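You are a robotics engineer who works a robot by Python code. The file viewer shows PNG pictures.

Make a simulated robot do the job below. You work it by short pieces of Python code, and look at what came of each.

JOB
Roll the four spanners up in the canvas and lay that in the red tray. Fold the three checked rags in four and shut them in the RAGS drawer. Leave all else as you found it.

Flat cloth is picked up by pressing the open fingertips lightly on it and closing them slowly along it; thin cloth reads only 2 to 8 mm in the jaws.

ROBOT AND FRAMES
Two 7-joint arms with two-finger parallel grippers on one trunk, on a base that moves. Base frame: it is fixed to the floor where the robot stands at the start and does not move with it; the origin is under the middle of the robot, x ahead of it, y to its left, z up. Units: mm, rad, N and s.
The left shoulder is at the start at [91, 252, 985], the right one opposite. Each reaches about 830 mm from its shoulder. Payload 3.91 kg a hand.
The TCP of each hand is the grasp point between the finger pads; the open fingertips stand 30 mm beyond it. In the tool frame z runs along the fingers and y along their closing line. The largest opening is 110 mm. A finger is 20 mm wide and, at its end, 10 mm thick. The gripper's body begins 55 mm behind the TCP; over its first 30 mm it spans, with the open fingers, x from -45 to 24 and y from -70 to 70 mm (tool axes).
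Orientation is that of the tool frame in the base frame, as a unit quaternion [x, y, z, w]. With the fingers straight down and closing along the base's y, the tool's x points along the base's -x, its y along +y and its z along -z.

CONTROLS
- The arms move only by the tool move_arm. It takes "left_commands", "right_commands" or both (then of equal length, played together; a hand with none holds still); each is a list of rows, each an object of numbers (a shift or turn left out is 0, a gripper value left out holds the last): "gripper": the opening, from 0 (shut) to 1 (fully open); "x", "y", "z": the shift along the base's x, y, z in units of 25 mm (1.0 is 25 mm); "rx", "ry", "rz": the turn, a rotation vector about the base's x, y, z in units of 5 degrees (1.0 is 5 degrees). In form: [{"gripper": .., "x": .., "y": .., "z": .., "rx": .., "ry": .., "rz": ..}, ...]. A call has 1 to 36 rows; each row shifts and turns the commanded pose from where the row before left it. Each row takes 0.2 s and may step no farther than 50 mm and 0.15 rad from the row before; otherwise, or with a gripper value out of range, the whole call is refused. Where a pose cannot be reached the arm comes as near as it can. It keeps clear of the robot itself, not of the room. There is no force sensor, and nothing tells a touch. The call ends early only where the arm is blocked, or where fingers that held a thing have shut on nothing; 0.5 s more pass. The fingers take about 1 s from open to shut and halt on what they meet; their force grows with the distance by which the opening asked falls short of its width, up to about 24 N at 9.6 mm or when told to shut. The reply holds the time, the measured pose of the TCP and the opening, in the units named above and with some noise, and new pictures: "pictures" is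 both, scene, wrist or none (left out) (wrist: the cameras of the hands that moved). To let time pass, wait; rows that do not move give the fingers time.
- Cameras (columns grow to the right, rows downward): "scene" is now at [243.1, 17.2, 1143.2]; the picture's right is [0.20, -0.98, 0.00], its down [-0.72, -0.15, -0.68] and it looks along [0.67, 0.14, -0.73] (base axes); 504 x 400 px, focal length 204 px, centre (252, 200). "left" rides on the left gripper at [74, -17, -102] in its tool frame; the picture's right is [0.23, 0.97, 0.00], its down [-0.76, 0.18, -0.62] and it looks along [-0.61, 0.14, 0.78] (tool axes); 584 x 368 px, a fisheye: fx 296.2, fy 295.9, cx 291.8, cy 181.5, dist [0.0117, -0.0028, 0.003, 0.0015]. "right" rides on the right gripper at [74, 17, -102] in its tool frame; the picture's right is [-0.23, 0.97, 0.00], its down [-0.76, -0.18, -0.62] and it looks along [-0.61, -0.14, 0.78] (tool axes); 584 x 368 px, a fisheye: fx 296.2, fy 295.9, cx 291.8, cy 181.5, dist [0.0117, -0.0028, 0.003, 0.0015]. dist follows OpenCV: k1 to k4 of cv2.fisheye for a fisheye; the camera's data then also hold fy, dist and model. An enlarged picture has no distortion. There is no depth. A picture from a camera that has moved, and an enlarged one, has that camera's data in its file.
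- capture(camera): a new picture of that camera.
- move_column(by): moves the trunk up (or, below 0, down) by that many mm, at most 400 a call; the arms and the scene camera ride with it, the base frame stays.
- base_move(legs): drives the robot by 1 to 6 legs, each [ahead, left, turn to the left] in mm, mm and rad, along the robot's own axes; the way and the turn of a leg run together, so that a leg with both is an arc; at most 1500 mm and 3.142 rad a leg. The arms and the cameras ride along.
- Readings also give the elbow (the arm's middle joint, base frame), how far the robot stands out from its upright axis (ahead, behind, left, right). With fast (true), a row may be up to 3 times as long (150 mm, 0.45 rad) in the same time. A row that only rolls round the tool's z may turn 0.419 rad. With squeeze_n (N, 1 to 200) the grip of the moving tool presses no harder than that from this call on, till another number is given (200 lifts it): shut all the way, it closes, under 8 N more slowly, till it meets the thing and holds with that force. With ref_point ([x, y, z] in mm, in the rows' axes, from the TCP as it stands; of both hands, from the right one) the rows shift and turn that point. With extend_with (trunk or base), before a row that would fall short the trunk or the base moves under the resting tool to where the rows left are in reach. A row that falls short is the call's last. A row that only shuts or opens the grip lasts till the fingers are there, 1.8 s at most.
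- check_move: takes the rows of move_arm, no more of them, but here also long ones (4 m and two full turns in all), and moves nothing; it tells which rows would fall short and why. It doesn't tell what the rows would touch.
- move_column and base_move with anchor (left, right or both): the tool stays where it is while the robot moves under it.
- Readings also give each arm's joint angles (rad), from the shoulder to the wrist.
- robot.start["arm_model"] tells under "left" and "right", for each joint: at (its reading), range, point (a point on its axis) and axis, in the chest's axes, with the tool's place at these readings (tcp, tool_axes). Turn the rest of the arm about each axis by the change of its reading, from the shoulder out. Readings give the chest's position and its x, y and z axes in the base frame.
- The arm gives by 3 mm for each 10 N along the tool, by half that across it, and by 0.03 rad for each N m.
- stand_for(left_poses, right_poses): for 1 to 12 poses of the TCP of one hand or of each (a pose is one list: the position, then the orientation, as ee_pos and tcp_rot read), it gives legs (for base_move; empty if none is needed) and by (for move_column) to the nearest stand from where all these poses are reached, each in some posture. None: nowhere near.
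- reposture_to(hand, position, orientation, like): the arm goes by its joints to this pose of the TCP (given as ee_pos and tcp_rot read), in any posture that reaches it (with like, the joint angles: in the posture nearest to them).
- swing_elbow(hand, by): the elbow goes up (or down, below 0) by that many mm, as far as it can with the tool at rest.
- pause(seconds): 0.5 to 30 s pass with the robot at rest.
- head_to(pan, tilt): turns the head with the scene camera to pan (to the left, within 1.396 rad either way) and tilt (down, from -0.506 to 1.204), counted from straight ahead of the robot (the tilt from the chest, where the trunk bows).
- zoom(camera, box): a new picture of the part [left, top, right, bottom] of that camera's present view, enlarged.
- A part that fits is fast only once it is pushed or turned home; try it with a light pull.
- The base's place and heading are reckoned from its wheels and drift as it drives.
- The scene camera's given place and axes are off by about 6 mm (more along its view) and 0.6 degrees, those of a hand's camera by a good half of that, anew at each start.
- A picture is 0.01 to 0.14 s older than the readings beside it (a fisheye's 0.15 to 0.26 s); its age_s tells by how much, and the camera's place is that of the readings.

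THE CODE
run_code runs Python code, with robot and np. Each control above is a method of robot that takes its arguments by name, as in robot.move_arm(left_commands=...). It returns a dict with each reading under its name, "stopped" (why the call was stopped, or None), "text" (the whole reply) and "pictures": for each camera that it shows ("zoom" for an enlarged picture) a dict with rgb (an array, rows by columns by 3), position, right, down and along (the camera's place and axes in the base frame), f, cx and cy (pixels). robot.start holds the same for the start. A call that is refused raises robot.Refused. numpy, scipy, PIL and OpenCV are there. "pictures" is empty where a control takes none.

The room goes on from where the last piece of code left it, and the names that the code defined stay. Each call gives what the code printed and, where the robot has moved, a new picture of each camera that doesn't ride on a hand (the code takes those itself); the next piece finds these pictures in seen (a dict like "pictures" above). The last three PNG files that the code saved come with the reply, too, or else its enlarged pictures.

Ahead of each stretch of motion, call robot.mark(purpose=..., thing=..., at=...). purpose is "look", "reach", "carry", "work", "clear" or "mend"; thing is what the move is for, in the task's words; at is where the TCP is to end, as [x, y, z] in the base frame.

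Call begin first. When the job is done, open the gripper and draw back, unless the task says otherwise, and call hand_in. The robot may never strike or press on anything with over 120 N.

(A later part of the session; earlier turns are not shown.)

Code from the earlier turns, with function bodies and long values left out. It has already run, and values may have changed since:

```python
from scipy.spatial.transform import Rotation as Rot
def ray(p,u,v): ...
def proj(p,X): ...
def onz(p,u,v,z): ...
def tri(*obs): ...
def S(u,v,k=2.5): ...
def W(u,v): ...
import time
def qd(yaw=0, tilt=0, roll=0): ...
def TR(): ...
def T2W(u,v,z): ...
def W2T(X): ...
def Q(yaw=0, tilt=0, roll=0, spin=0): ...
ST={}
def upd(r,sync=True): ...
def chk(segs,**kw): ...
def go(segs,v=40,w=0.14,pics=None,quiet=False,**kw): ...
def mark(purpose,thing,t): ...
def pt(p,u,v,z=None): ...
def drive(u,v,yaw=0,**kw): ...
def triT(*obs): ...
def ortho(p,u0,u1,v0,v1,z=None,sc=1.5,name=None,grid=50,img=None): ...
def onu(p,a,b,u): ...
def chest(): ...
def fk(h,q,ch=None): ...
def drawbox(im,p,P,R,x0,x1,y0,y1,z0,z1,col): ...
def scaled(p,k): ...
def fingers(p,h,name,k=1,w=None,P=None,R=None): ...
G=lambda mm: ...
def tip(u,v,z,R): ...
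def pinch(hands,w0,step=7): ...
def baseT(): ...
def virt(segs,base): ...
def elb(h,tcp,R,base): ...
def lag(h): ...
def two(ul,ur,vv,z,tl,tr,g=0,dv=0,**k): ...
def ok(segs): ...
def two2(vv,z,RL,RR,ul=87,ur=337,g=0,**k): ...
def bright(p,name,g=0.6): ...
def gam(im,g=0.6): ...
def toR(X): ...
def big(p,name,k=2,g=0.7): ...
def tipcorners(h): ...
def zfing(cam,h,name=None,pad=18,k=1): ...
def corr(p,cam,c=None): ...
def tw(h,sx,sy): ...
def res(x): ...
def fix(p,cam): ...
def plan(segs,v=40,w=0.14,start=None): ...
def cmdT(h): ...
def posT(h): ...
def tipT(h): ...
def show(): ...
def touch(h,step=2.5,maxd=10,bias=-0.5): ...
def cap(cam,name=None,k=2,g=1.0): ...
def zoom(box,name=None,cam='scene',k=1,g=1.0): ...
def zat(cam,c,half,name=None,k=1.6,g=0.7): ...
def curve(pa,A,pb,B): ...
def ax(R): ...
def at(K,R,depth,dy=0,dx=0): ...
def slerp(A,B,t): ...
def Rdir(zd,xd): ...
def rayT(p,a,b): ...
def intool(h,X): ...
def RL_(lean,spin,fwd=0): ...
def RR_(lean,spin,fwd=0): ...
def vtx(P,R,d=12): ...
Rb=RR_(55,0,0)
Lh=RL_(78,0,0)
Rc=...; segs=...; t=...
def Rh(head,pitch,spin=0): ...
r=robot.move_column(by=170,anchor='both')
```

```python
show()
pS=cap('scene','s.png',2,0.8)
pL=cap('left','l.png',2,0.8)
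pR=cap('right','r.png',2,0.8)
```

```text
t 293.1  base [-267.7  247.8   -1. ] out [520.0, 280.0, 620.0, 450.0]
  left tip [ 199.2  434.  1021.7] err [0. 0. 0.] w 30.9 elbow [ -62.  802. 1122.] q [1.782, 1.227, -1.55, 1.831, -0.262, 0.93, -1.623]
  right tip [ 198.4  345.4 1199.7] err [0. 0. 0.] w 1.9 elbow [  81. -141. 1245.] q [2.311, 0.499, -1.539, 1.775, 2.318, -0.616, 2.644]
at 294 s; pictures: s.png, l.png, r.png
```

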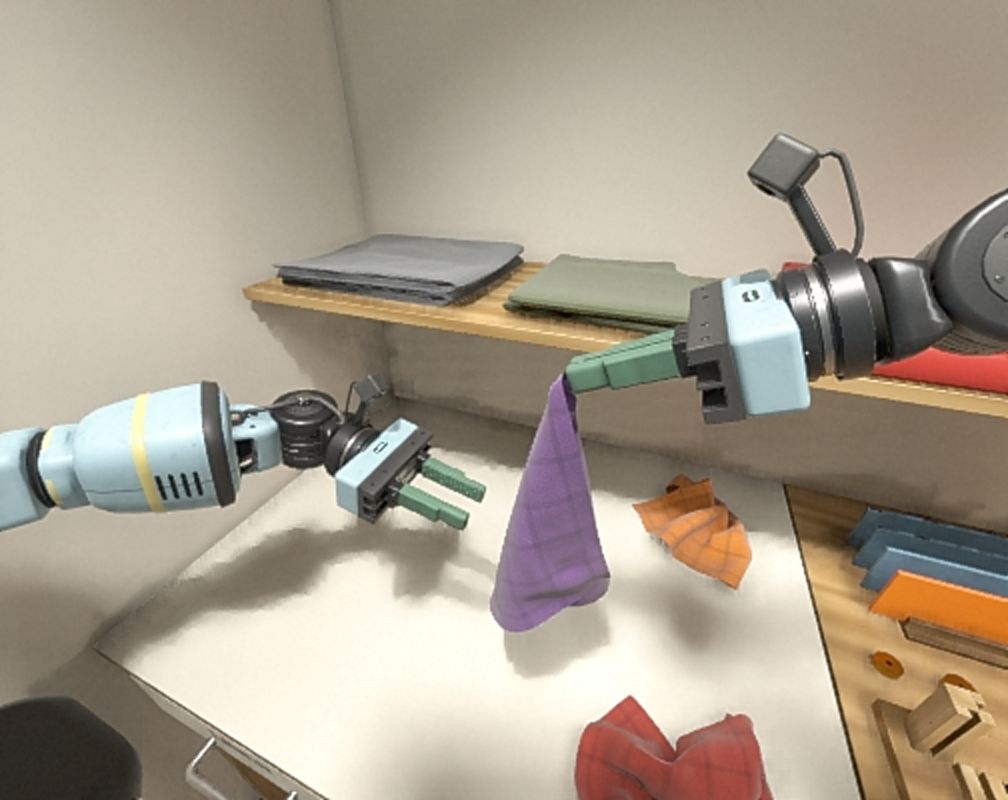

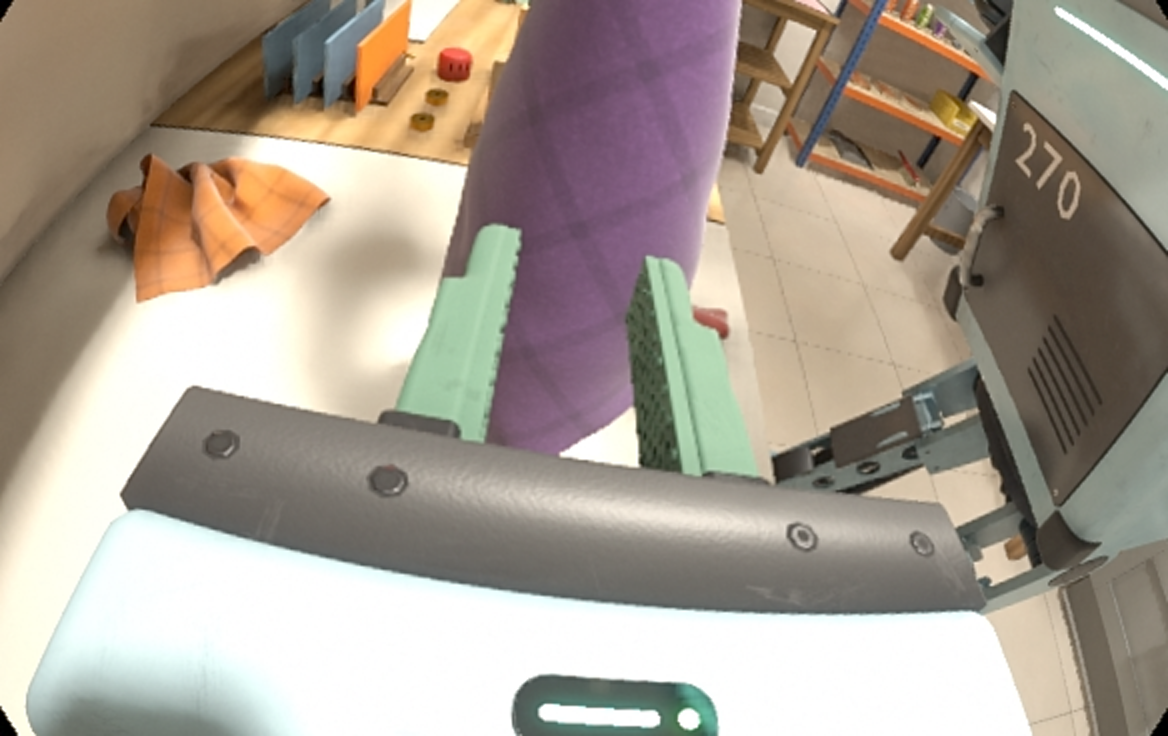

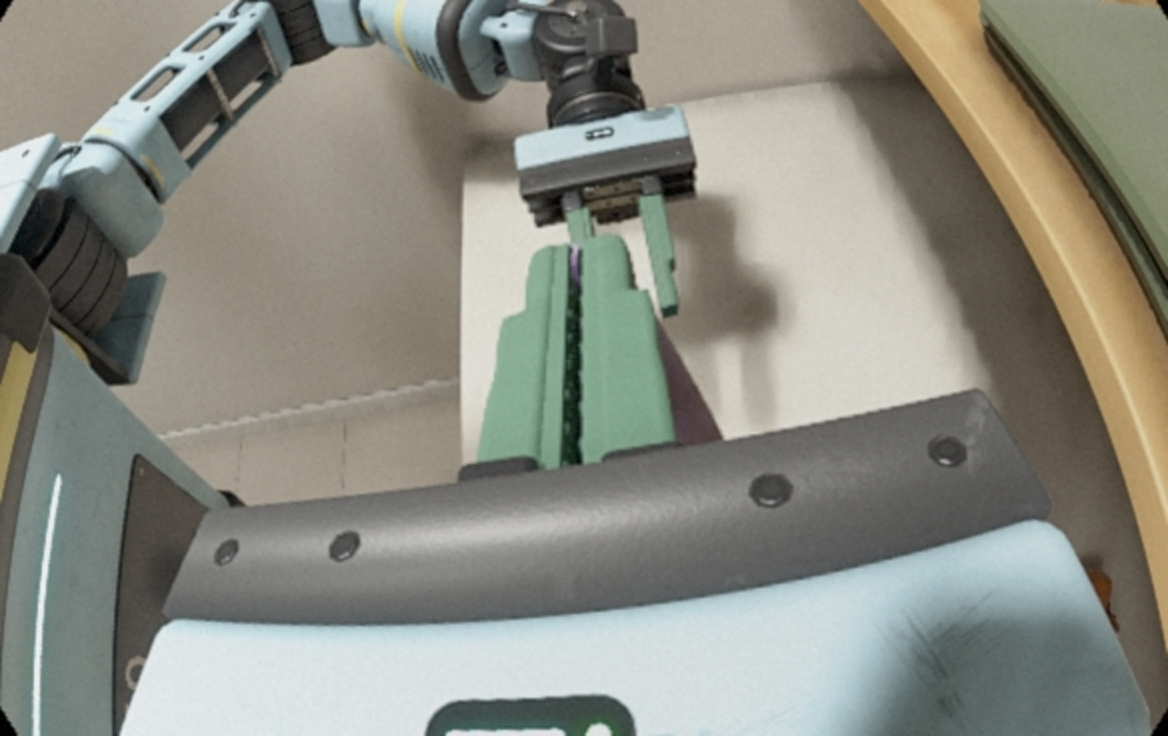

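```python
RLh=RL_(70,0,0)
segs=[dict(R=(vtx((200,342,1192),RR_(35,-50)),RR_(35,-50),0),L=(tip(199,450,1000,RL_(75,0,0)),RL_(75,0,0),None)),
      dict(R=(vtx((200,335,1190),RR_(12,-120)),RR_(12,-120),0),L=(tip(197,460,975,RL_(72,0,0)),RL_(72,0,0),None)),
      dict(R=(vtx((200,330,1190),RR_(5,-180)),RR_(5,-180),0),L=(tip(195,460,955,RLh),RLh,None))]
t=ok(segs);print(t)
print(elb('left',segs[-1]['L'][0],RLh,baseT()))
```

```text
every row is in reach
(407, array([-73., 817.]))
at 294 s; pictures: scene
```

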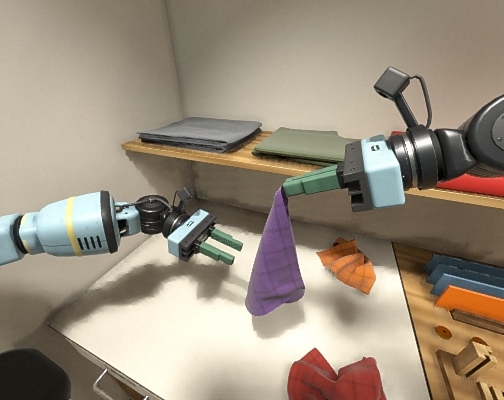

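```python
mark('reach','purple rag, second corner',segs[-1]['L'][0])
go(segs,v=30,w=0.14)
pS=zat('scene',(200,340,1030),210,'s.png',1.6,0.7)
pL=cap('left','l.png',2,0.7)
pR=cap('right','r.png',2,0.7)
```

```text
t 299.2  base [-267.8  247.8   -1. ] out [520.0, 280.0, 620.0, 310.0]
  left tip [194.2 460.6 955.9] err [-0.7  0.7  0.6] w 30.9 elbow [ -68.  803. 1116.] q [1.712, 1.237, -1.592, 1.777, -0.389, 0.951, -1.665]
  right tip [ 200.3  332.1 1178.7] err [0.3 0.9 0.7] w 1.9 elbow [  91.   38. 1294.] q [2.417, -0.047, -1.382, 1.171, 1.925, -1.785, -0.267]
at 301 s; pictures: scene, s.png, l.png, r.png
```

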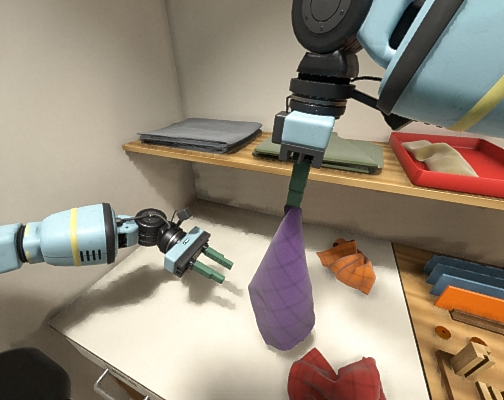

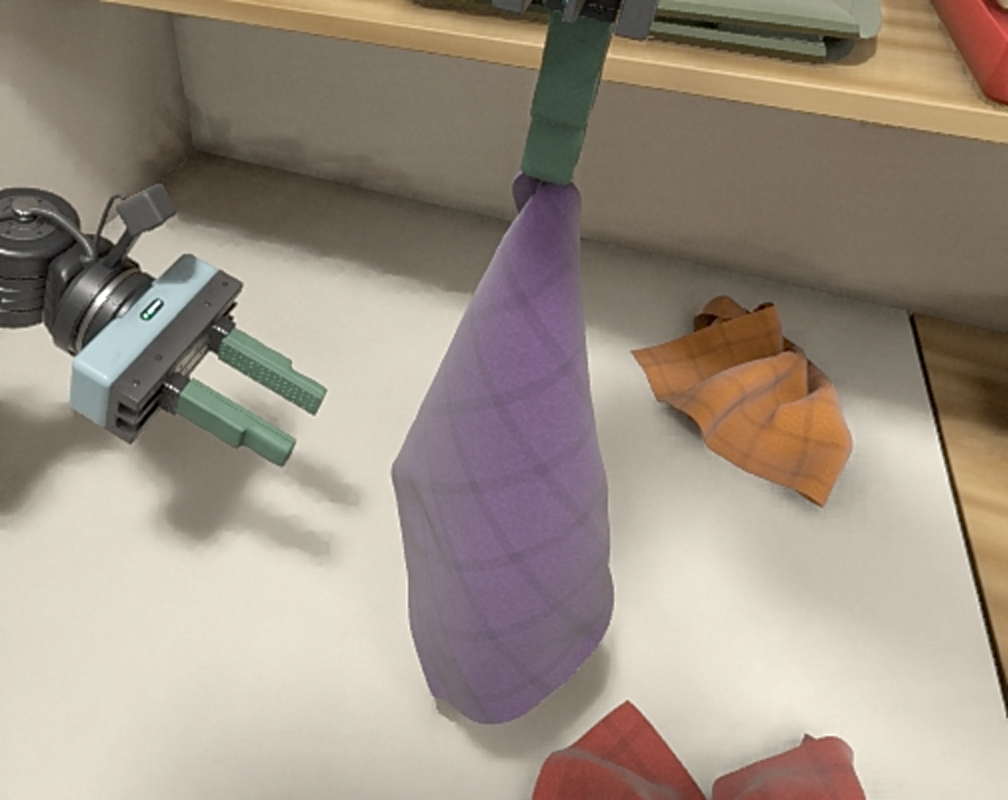

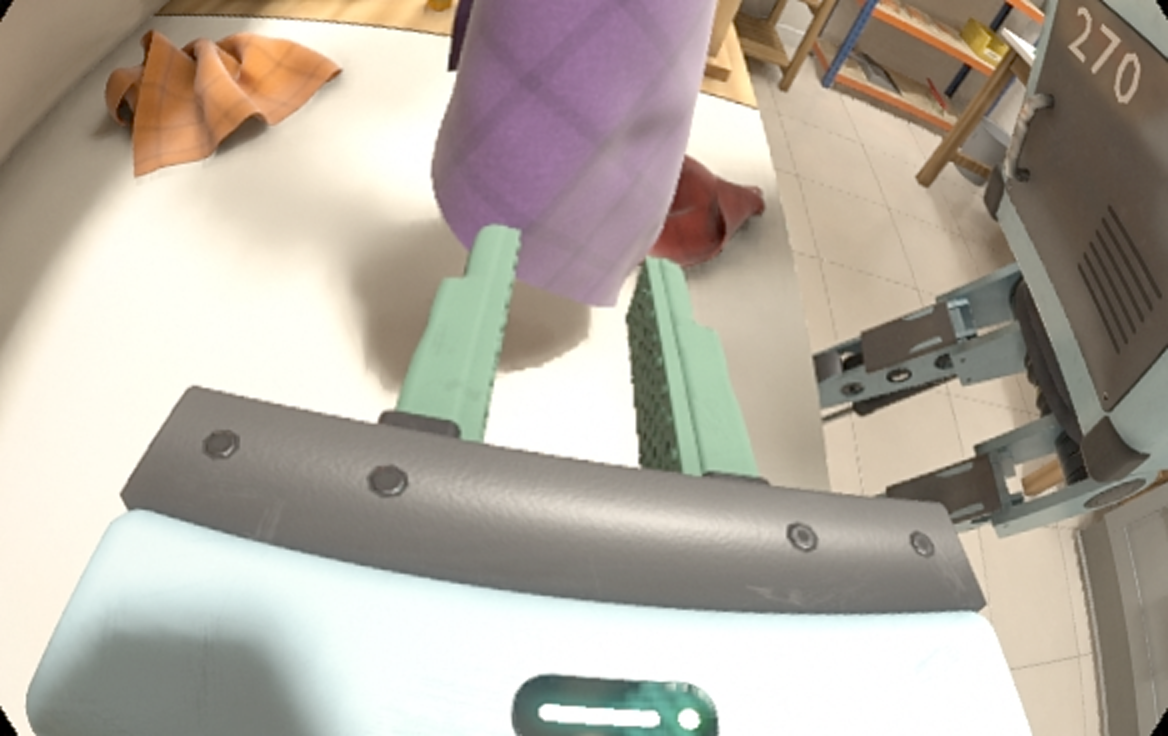

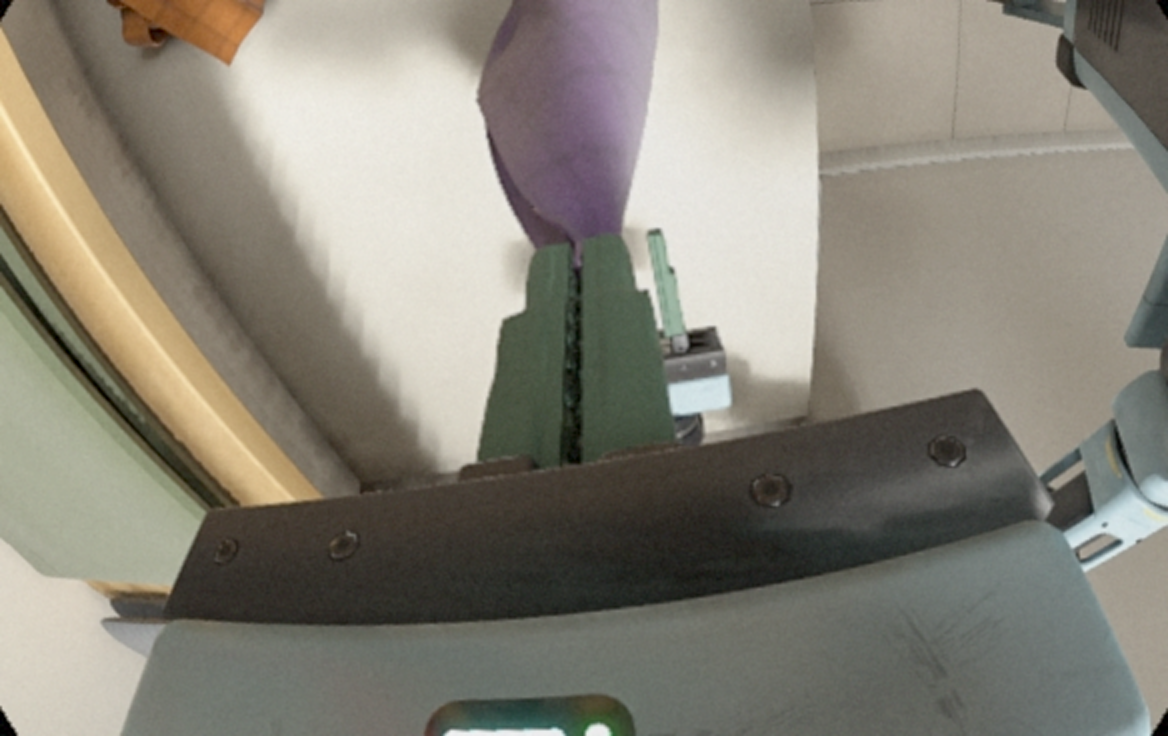

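```python
zS=zat('scene',(200,335,1130),70,'s.png',1.6,0.6)
zL=zoom((190,0,380,170),'l.png','left',1.6,0.7)
zR=zoom((215,0,355,140),'r.png','right',1.6,0.6)
print(zS['rgb'].shape,zL['rgb'].shape,zR['rgb'].shape)
```

```text
(400, 504, 3) (584, 584, 3) (584, 584, 3)
at 303 s; pictures: s.png, l.png, r.png
```

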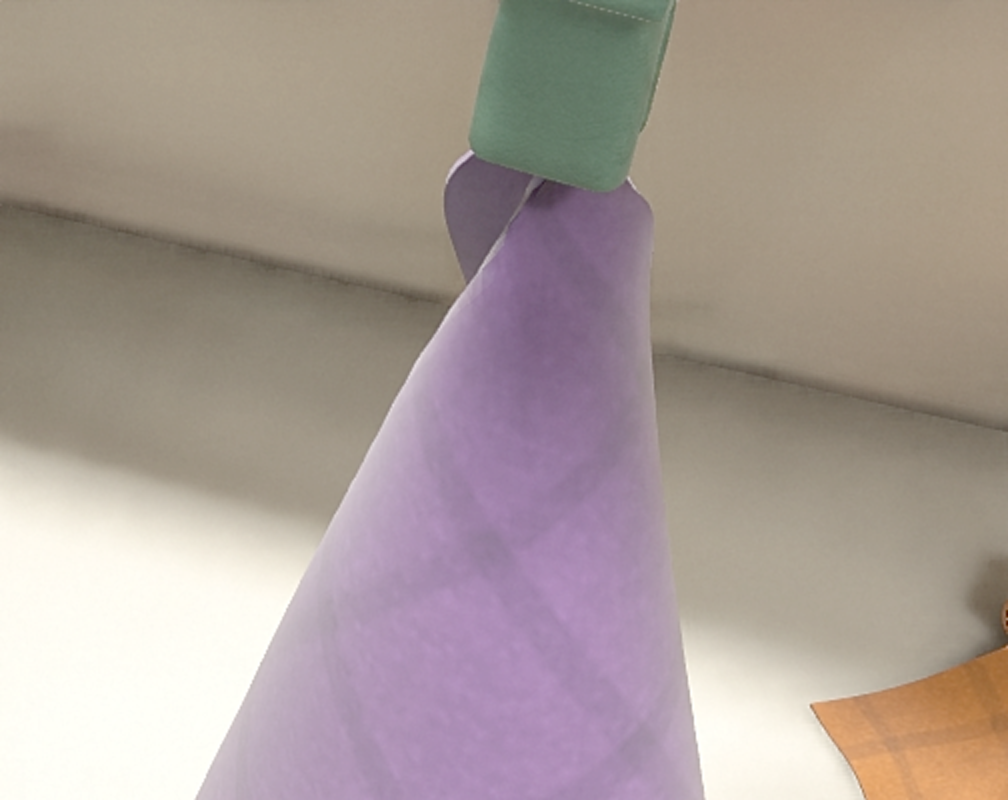

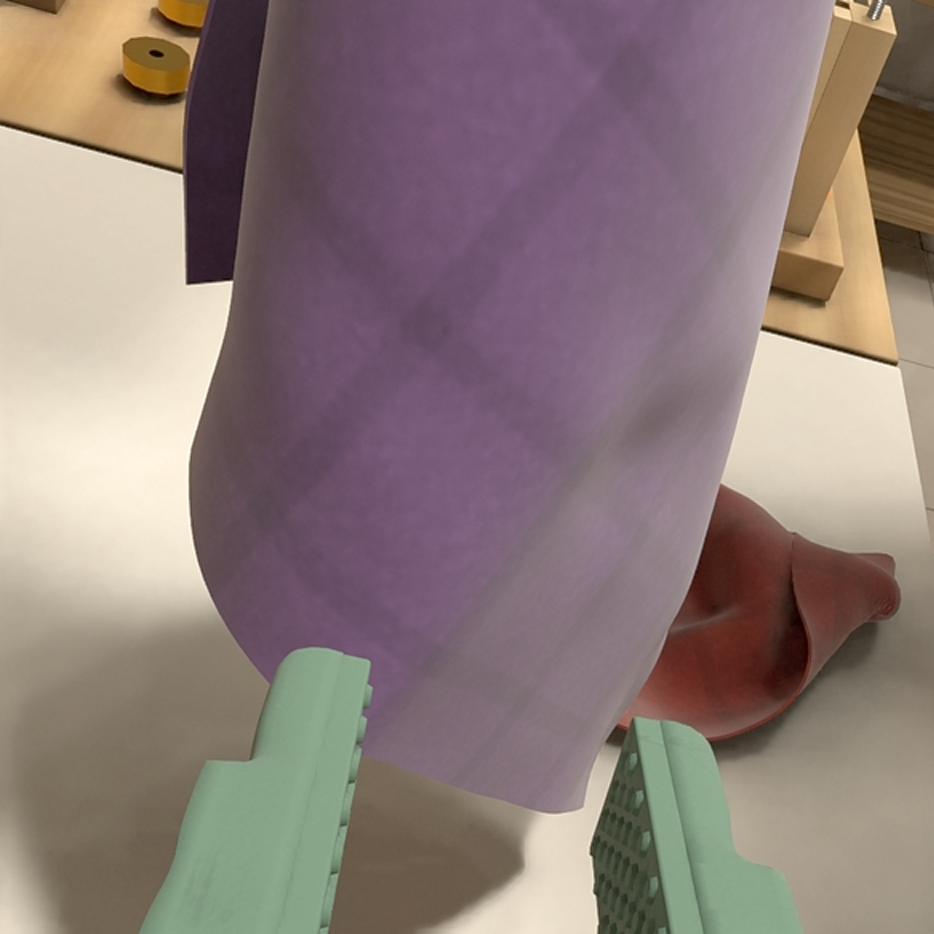

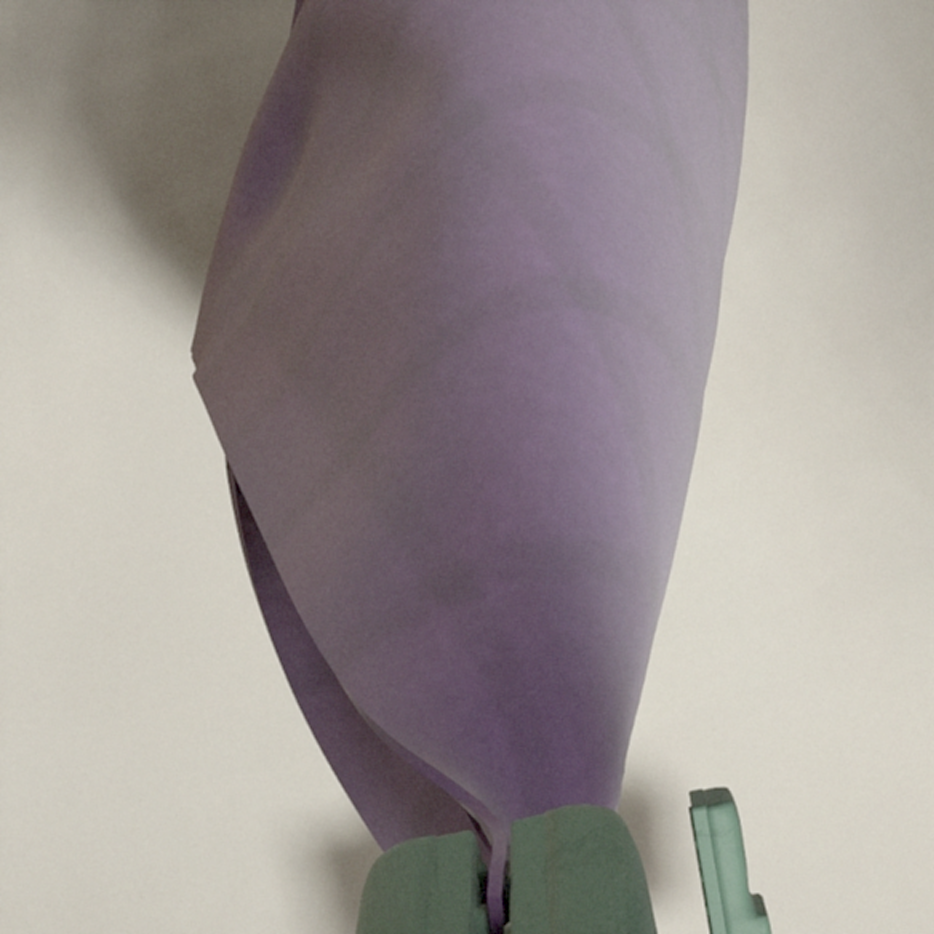

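```python
print(triT((zL,187,283),(zR,193,375)))
print(triT((zL,583,808),(pS,437,705)))
for sp in (-270,-300,-330):
    s=[dict(R=(vtx((200,330,1190),RR_(5,-225)),RR_(5,-225),0)),dict(R=(vtx((200,330,1190),RR_(5,sp)),RR_(5,sp),0))]
    print(sp,ok(s))
print([j['range'] for j in robot.start['arm_model']['right']['joints']] if 'joints' in robot.start['arm_model']['right'] else robot.start['arm_model']['right'])
```

```text
(array([262. , 345.7, 937. ]), [6.2, 6.2])
(array([144.5, 350.1, 814.3]), [3.5, 3.5])
-270 every row is in reach
-300 every row is in reach
-330 every row is in reach
{'at': [2.26823, 0.68539, -1.47219, 1.65405, 1.62996, -1.7092, 0.97808], 'range': [[-1.15192, 2.96706], [-0.40143, 2.56563], [-2.56563, 2.56563], [0.03491, 2.51327], [-2.86234, 2.86234], [-2.00713, 2.00713], [-3.00197, 3.00197]], 'point': [[20.0, -182.0, 0.0], [20.0, -252.0, 0.0], [79.2, -315.2, 49.6], [230.1, -439.5, 179.9], [285.1, -375.9, 238.9], [362.2, -204.5, 330.2], [394.7, -204.8, 285.8]], 'axis': [[0.0, -1.0, 0.0], [0.6422, 0.0, -0.7665], [0.5934, -0.633, 0.4972], [-0.6868, -0.0762, 0.7228], [0.3688, 0.8204, 0.437], [0.6658, -0.5612, 0.4916], [0.5915, -0.0046, -0.8063]], 'slides': [False, False, False, False, False, False, False], 'tcp': [474.6, -205.4, 177.0], 'tool_axes': [[-0.8063, 0.0032, -0.5915], [0.0053, 1.0, -0.0018], [0.5915, -0.0046, -0.8063]]}
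at 303 s; pictures: scene
```

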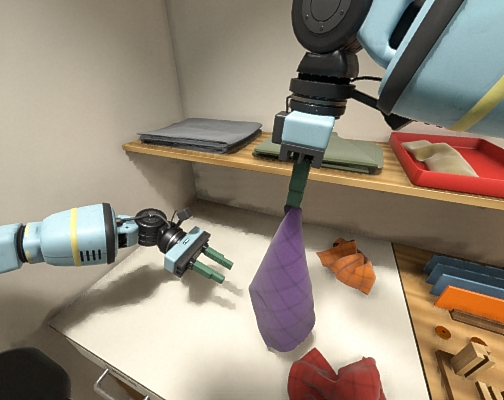

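```python
RLh=RL_(72,0,0)
segs=[dict(R=(vtx((200,330,1190),RR_(5,-230)),RR_(5,-230),0),L=(tip(205,465,975,RLh),RLh,None)),
      dict(R=(vtx((200,330,1190),RR_(5,-285)),RR_(5,-285),0),L=(tip(215,465,990,RLh),RLh,None))]
print(ok(segs))
go(segs,v=30,w=0.14)
pS=zat('scene',(200,340,1030),210,'s.png',1.6,0.7)
pL=cap('left','l.png',2,0.7)
pR=cap('right','r.png',2,0.7)
```

```text
every row is in reach
t 306.1  base [-267.7  247.8   -1. ] out [560.0, 280.0, 620.0, 310.0]
  left tip [215.1 465.3 990.8] err [0.2 0.3 0.8] w 30.9 elbow [ -59.  800. 1124.] q [1.775, 1.211, -1.574, 1.716, -0.36, 1.012, -1.62]
  right tip [ 200.   331.5 1178.9] err [0.1 0.4 0.9] w 1.9 elbow [  95.   39. 1286.] q [2.384, -0.052, -1.333, 1.173, 1.883, -1.817, -2.089]
at 308 s; pictures: scene, s.png, l.png, r.png
```

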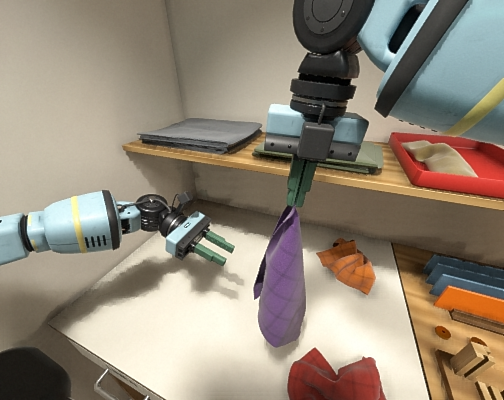

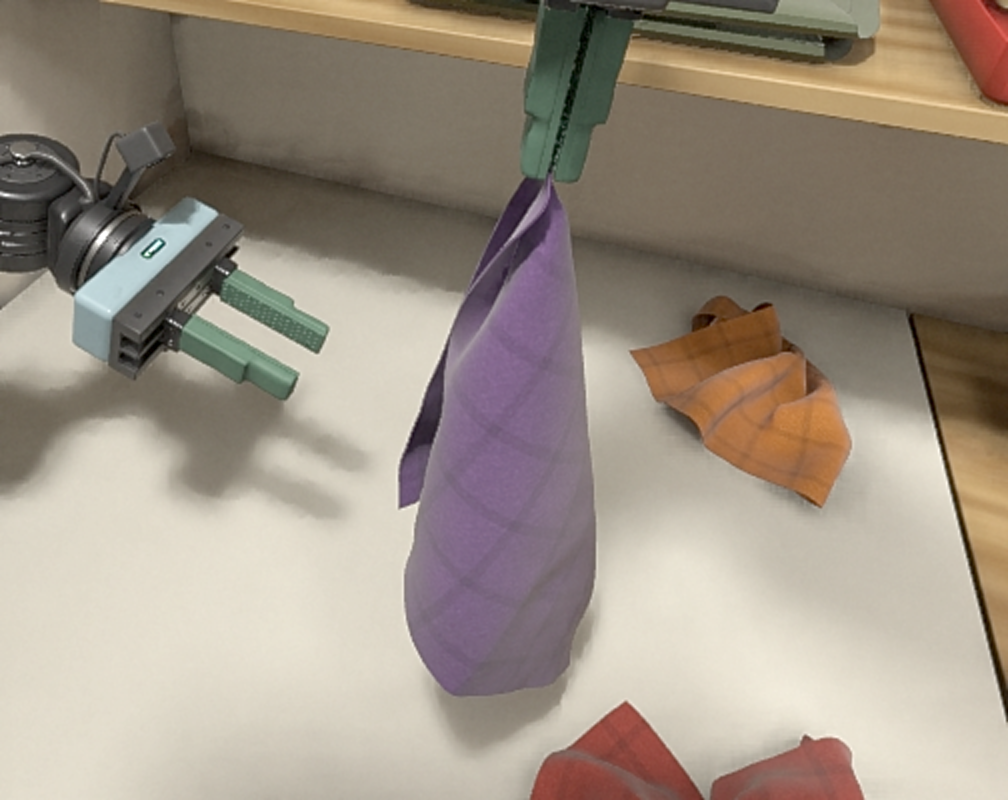

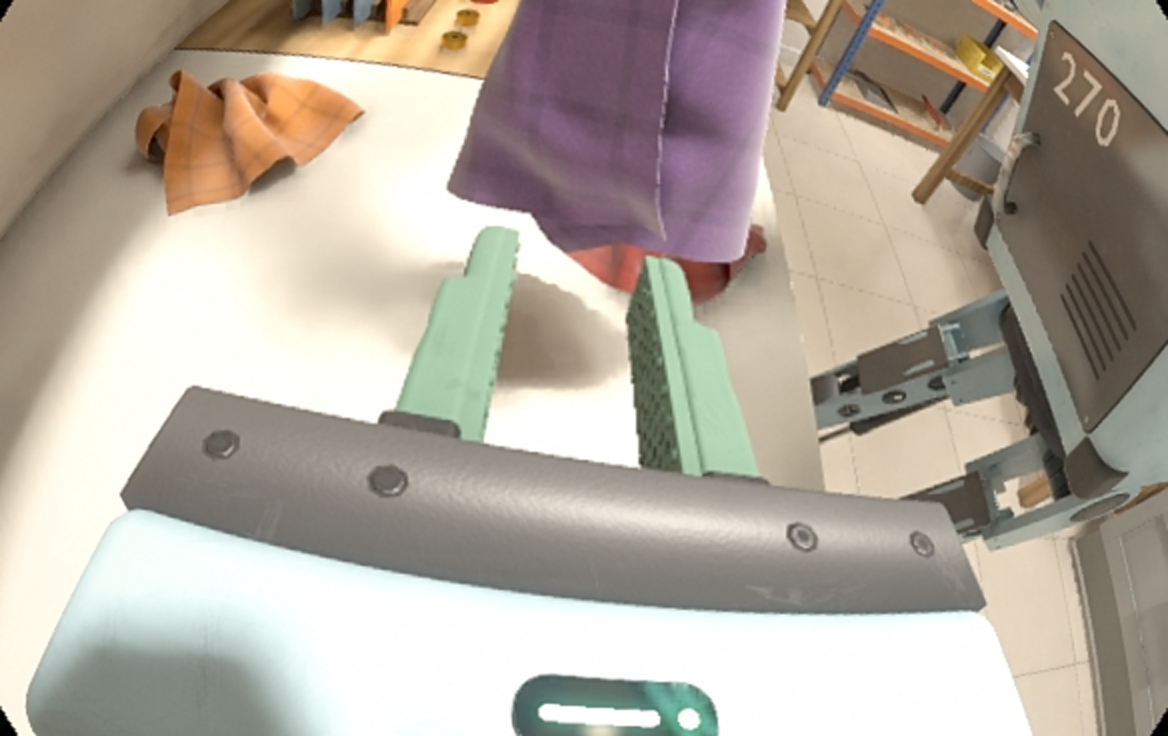

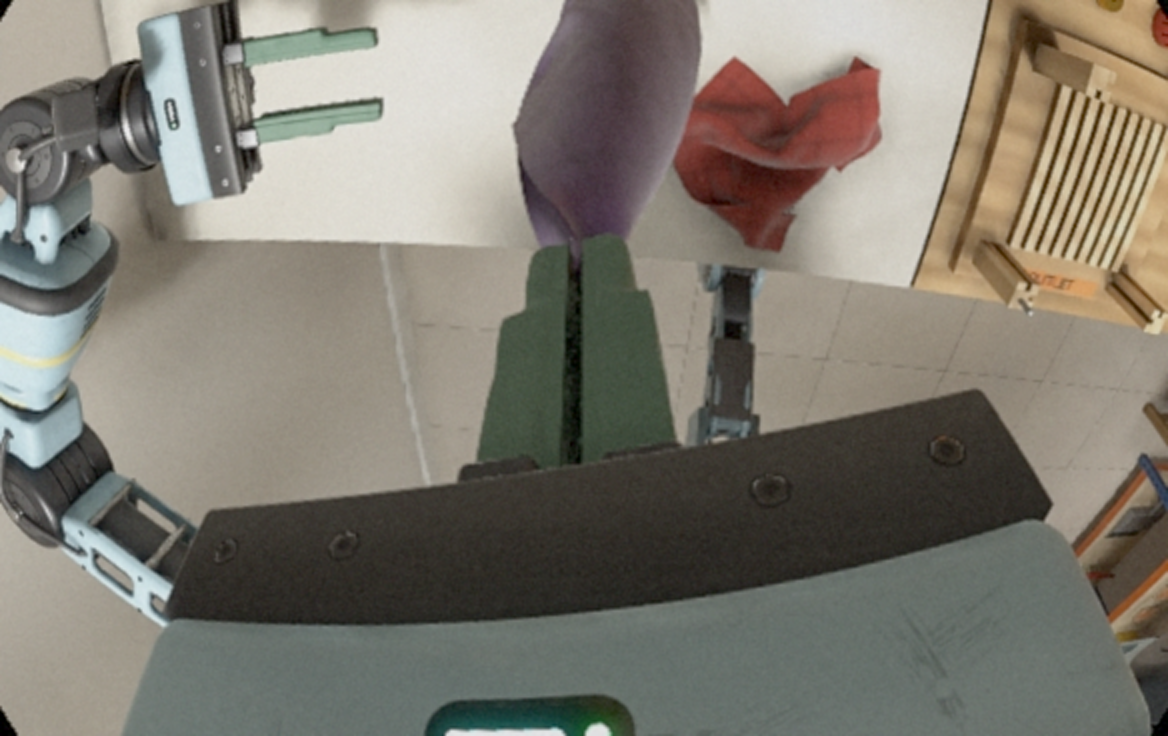

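```python
zS=zat('scene',(200,365,975),70,'s.png',1.6,0.6)
zL=zoom((215,0,405,150),'l.png','left',1.6,0.7)
zR=zoom((215,0,355,140),'r.png','right',1.6,0.6)
print(triT((pL,665,238),(pS,400,507)))
```

```text
(array([175.4, 390.7, 943.9]), [1.9, 1.9])
at 308 s; pictures: s.png, l.png, r.png
```

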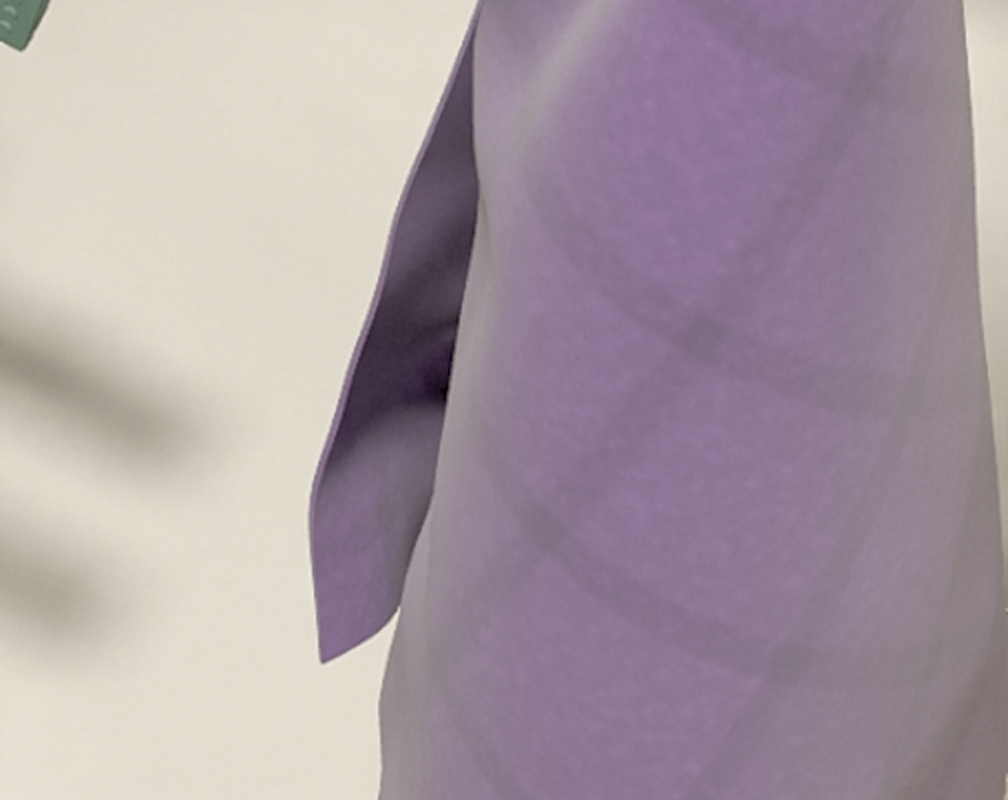

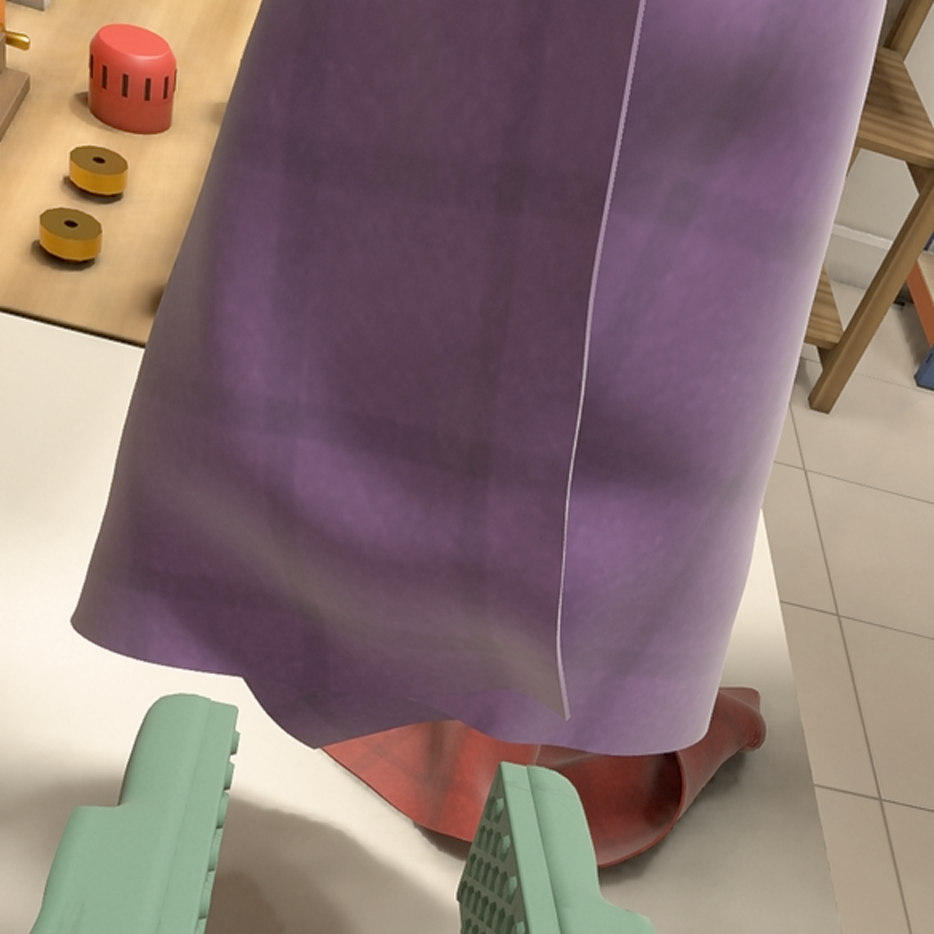

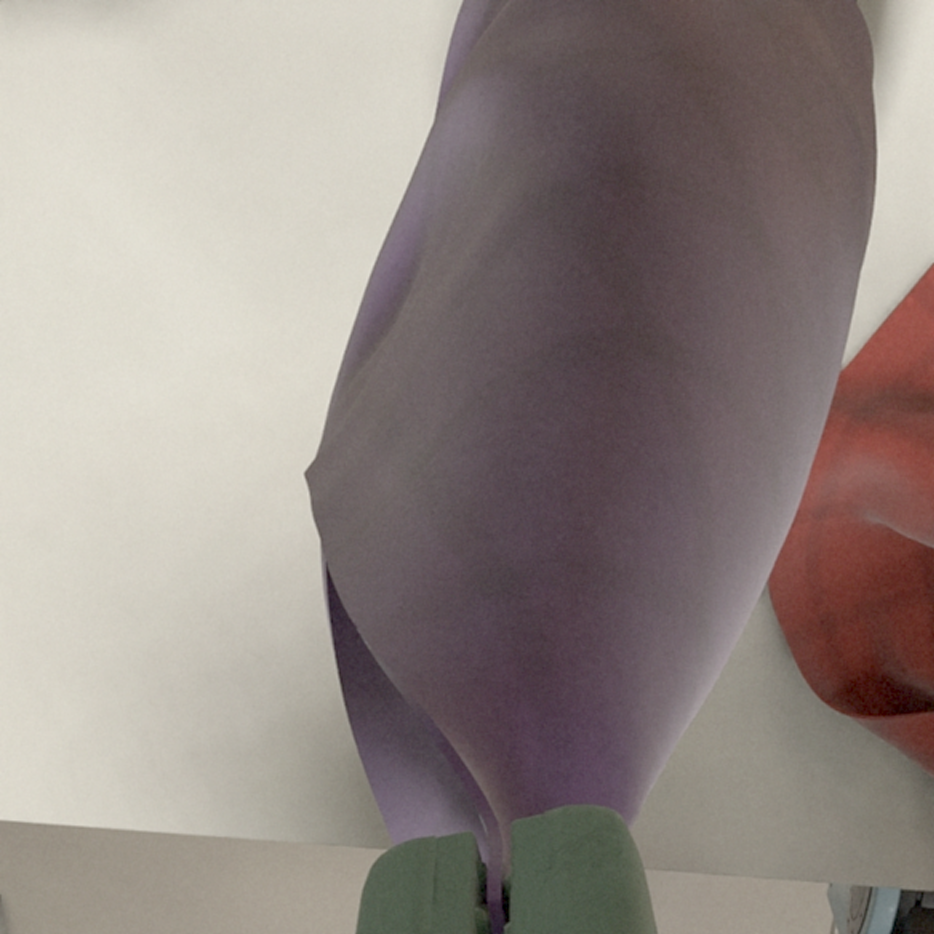

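```python
A=triT((zL,568,718),(zS,322,662));print(A)
def match(p,xy,q,poly):
    best=None
    for a,b in zip(poly[:-1],poly[1:]):
        for t in np.linspace(0,1,21):
            x=np.array(a)*(1-t)+np.array(b)*t
            X,e=tri((p,*xy),(q,*x)); e=np.max(e)
            if best is None or e<best[0]: best=(e,W2T(X).round(1),x.round())
    return best
bl=[(568,718),(520,700),(480,690),(400,690),(245,678),(150,665),(75,625)]
for xy in [(350,648),(380,632),(398,610)]: print(xy,match(zS,xy,zL,bl))
el=[(568,718),(560,650),(568,520),(590,310),(640,0)]
for xy in [(316,580),(312,500),(350,385),(402,210),(480,0)]: print(xy,match(zS,xy,zL,el))
print(rayT(zS,398,610) if True else 0)
print(pt(zL,480,690,944),pt(zL,400,690,940),pt(zL,245,678,935),pt(zL,75,625,935))
print(pt(zS,398,610,944),pt(zS,380,700,900),pt(zS,430,520,950),pt(zS,430,520,980))
```

```text
(array([167.9, 385.8, 940.9]), [0.9, 0.9])
(350, 648) (np.float64(0.0), array([174. , 382.7, 938.7]), array([532., 704.]))
(380, 632) (np.float64(0.1), array([179.5, 379.6, 936.8]), array([504., 696.]))
(398, 610) (np.float64(0.0), array([185.1, 378.5, 935.7]), array([476., 690.]))
(316, 580) (np.float64(0.0), array([173.4, 388.3, 954.3]), array([562., 667.]))
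(312, 500) (np.float64(0.0), array([178.1, 390.8, 967.1]), array([562., 618.]))
(350, 385) (np.float64(0.1), array([184.3, 387.1, 989.4]), array([571., 488.]))
(402, 210) (np.float64(0.3), array([ 192.5,  382.3, 1021.9]), array([598., 264.]))
(480, 0) (np.float64(4.8), array([ 201.3,  376.6, 1054. ]), array([640.,   0.]))
(array([ -70.43922279,  290.13715622, 1347.49714563]), array([ 0.51857823,  0.17934882, -0.83600875]))
[186.5 387.8 944. ] [201.6 388.1 940. ] [231.7 388.6 935. ] [265.6 384.2 935. ]
[179.9 376.7 944. ] [190.1 383.1 900. ] [193.1 376.2 950. ] [173.2 369.7 980. ]
at 308 s; pictures: none, as the robot has not moved
```

```python
A=np.array([168,386,941.])
for hd in (-40,-50):
    Rg=Rh(hd,12)
    segs=[dict(L=(tip(165,450,965,Rh(-70,16)),Rh(-70,16),G(28))),dict(L=(at(A,Rg,-22,0,6),Rg,G(28))),dict(L=(at(A,Rg,18,0,6),Rg,G(28)))]
    print(hd,ok(segs),elb('left',segs[-1]['L'][0],Rg,baseT()),ax(Rg).round(2))
```

```text
-40 left hand would fall short: row 2 (row 2: joint 4 at its end (1 is at the shoulder); short by 5.0 mm and 0.035 rad; another posture of the arm reaches the last pose; with extend_with the robot looks for a place from which the rows are in reach) (191, array([-58., 812.])) [[ 0.16 -0.13  0.98]
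 [-0.64 -0.77  0.  ]
 [ 0.75 -0.63 -0.21]]
-50 every row is in reach (218, array([-82., 820.])) [[ 0.13 -0.16  0.98]
 [-0.77 -0.64  0.  ]
 [ 0.63 -0.75 -0.21]]
at 308 s; pictures: scene
```

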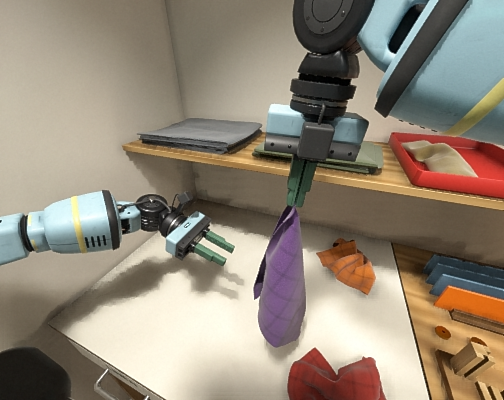

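```python
Rg=Rh(-50,12)
mark('reach','purple rag, second corner',at(A,Rg,18,0,6))
go([dict(L=(tip(168,448,965,Rh(-70,16)),Rh(-70,16),G(28))),dict(L=(at(A,Rg,-22,0,6),Rg,G(28)))],v=25)
zS=zat('scene',(170,385,960),70,'s.png',1.6,0.6)
zL=zoom((215,30,385,180),'l.png','left',1.6,0.7)
```

```text
t 310.3  base [-267.7  247.8   -1. ] out [560.0, 280.0, 640.0, 310.0]
  left tip [153.7 402.  951.7] err [-1.3  0.4  0.2] w 27.9 elbow [-174.  809. 1029.] q [0.438, 1.229, -0.527, 2.438, 0.323, -0.197, -2.496]
  right tip [ 200.1  331.6 1178.8] err [0.2 0.5 0.8] w 1.9 elbow [  95.   39. 1285.] q [2.389, -0.052, -1.332, 1.171, 1.883, -1.819, -2.089]
at 311 s; pictures: scene, s.png, l.png
```

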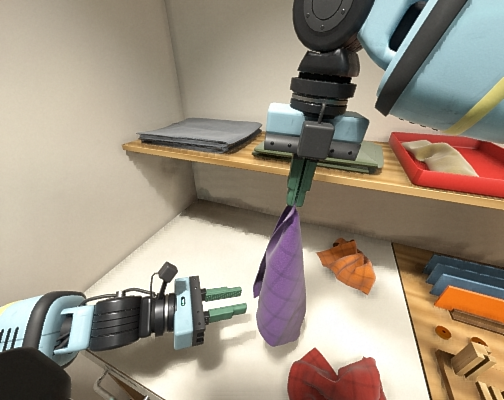

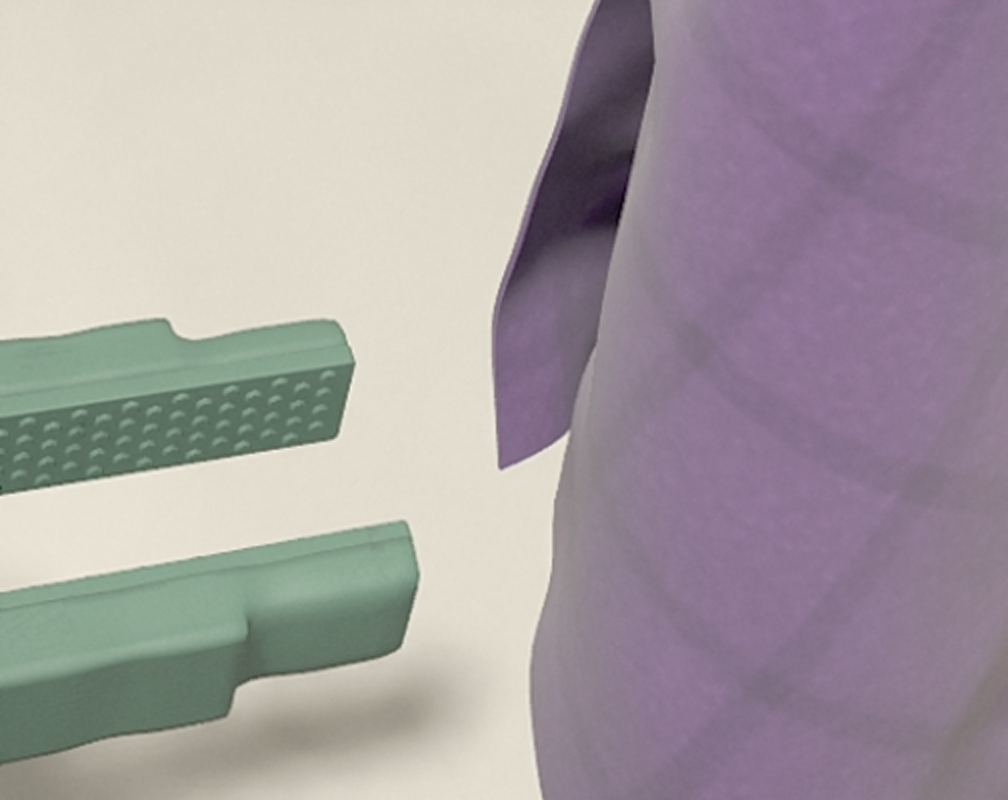

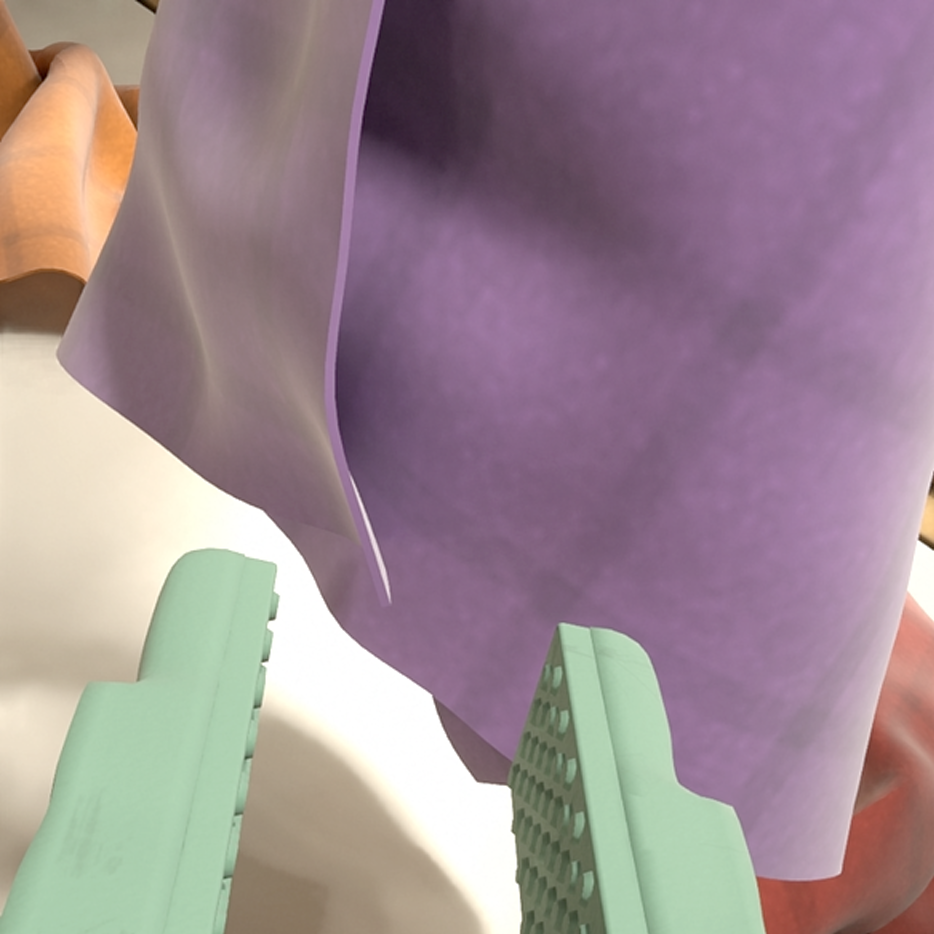

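```python
A2,e=triT((zL,389,603),(zS,500,468));print(A2,e,intool('left',A2))
K2,e=triT((zL,330,390),(zS,495,315));print(K2,e,intool('left',K2))
print(triT((zL,562,624),(zS,406,521)),intool('left',triT((zL,562,624),(zS,406,521))[0]))
print(triT((zL,276,565),(zS,354,362)),intool('left',triT((zL,276,565),(zS,354,362))[0]))
```

```text
[168.5 386.5 943.9] [0.4, 0.4] [-3.2 -1.3 22.5]
[179.5 391.8 967.9] [0.4, 0.4] [ 20.9 -13.2  20.5]
(array([143.4, 392.5, 962.5]), [0.6, 0.6]) [10.7 14.  -1.6]
(array([165.9, 411.7, 962.4]), [0.5, 0.5]) [ 10.5 -15.6  -1.8]
at 311 s; pictures: none, as the robot has not moved
```

```python
go([dict(L=(at(A2,Rg,18,-3,5),Rg,G(28))),dict(L=(None,None,G(13)),n=2),dict(L=(None,None,0))],v=15)
zS=zat('scene',(170,385,960),70,'s.png',1.6,0.6)
zL=zoom((215,30,385,180),'l.png','left',1.6,0.7)
```

```text
t 317.5  base [-267.7  247.8   -1. ] out [560.0, 280.0, 620.0, 310.0]
  left tip [182.5 374.4 945.6] err [-0.4  0.2  0.5] w 1.8 elbow [-137.  788.  999.] q [0.682, 1.107, -0.73, 2.363, 0.377, -0.284, -2.564]
  right tip [ 200.   331.5 1178.8] err [0.1 0.4 0.8] w 1.9 elbow [  95.   39. 1285.] q [2.389, -0.052, -1.332, 1.171, 1.883, -1.819, -2.089]
at 318 s; pictures: scene, s.png, l.png
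```

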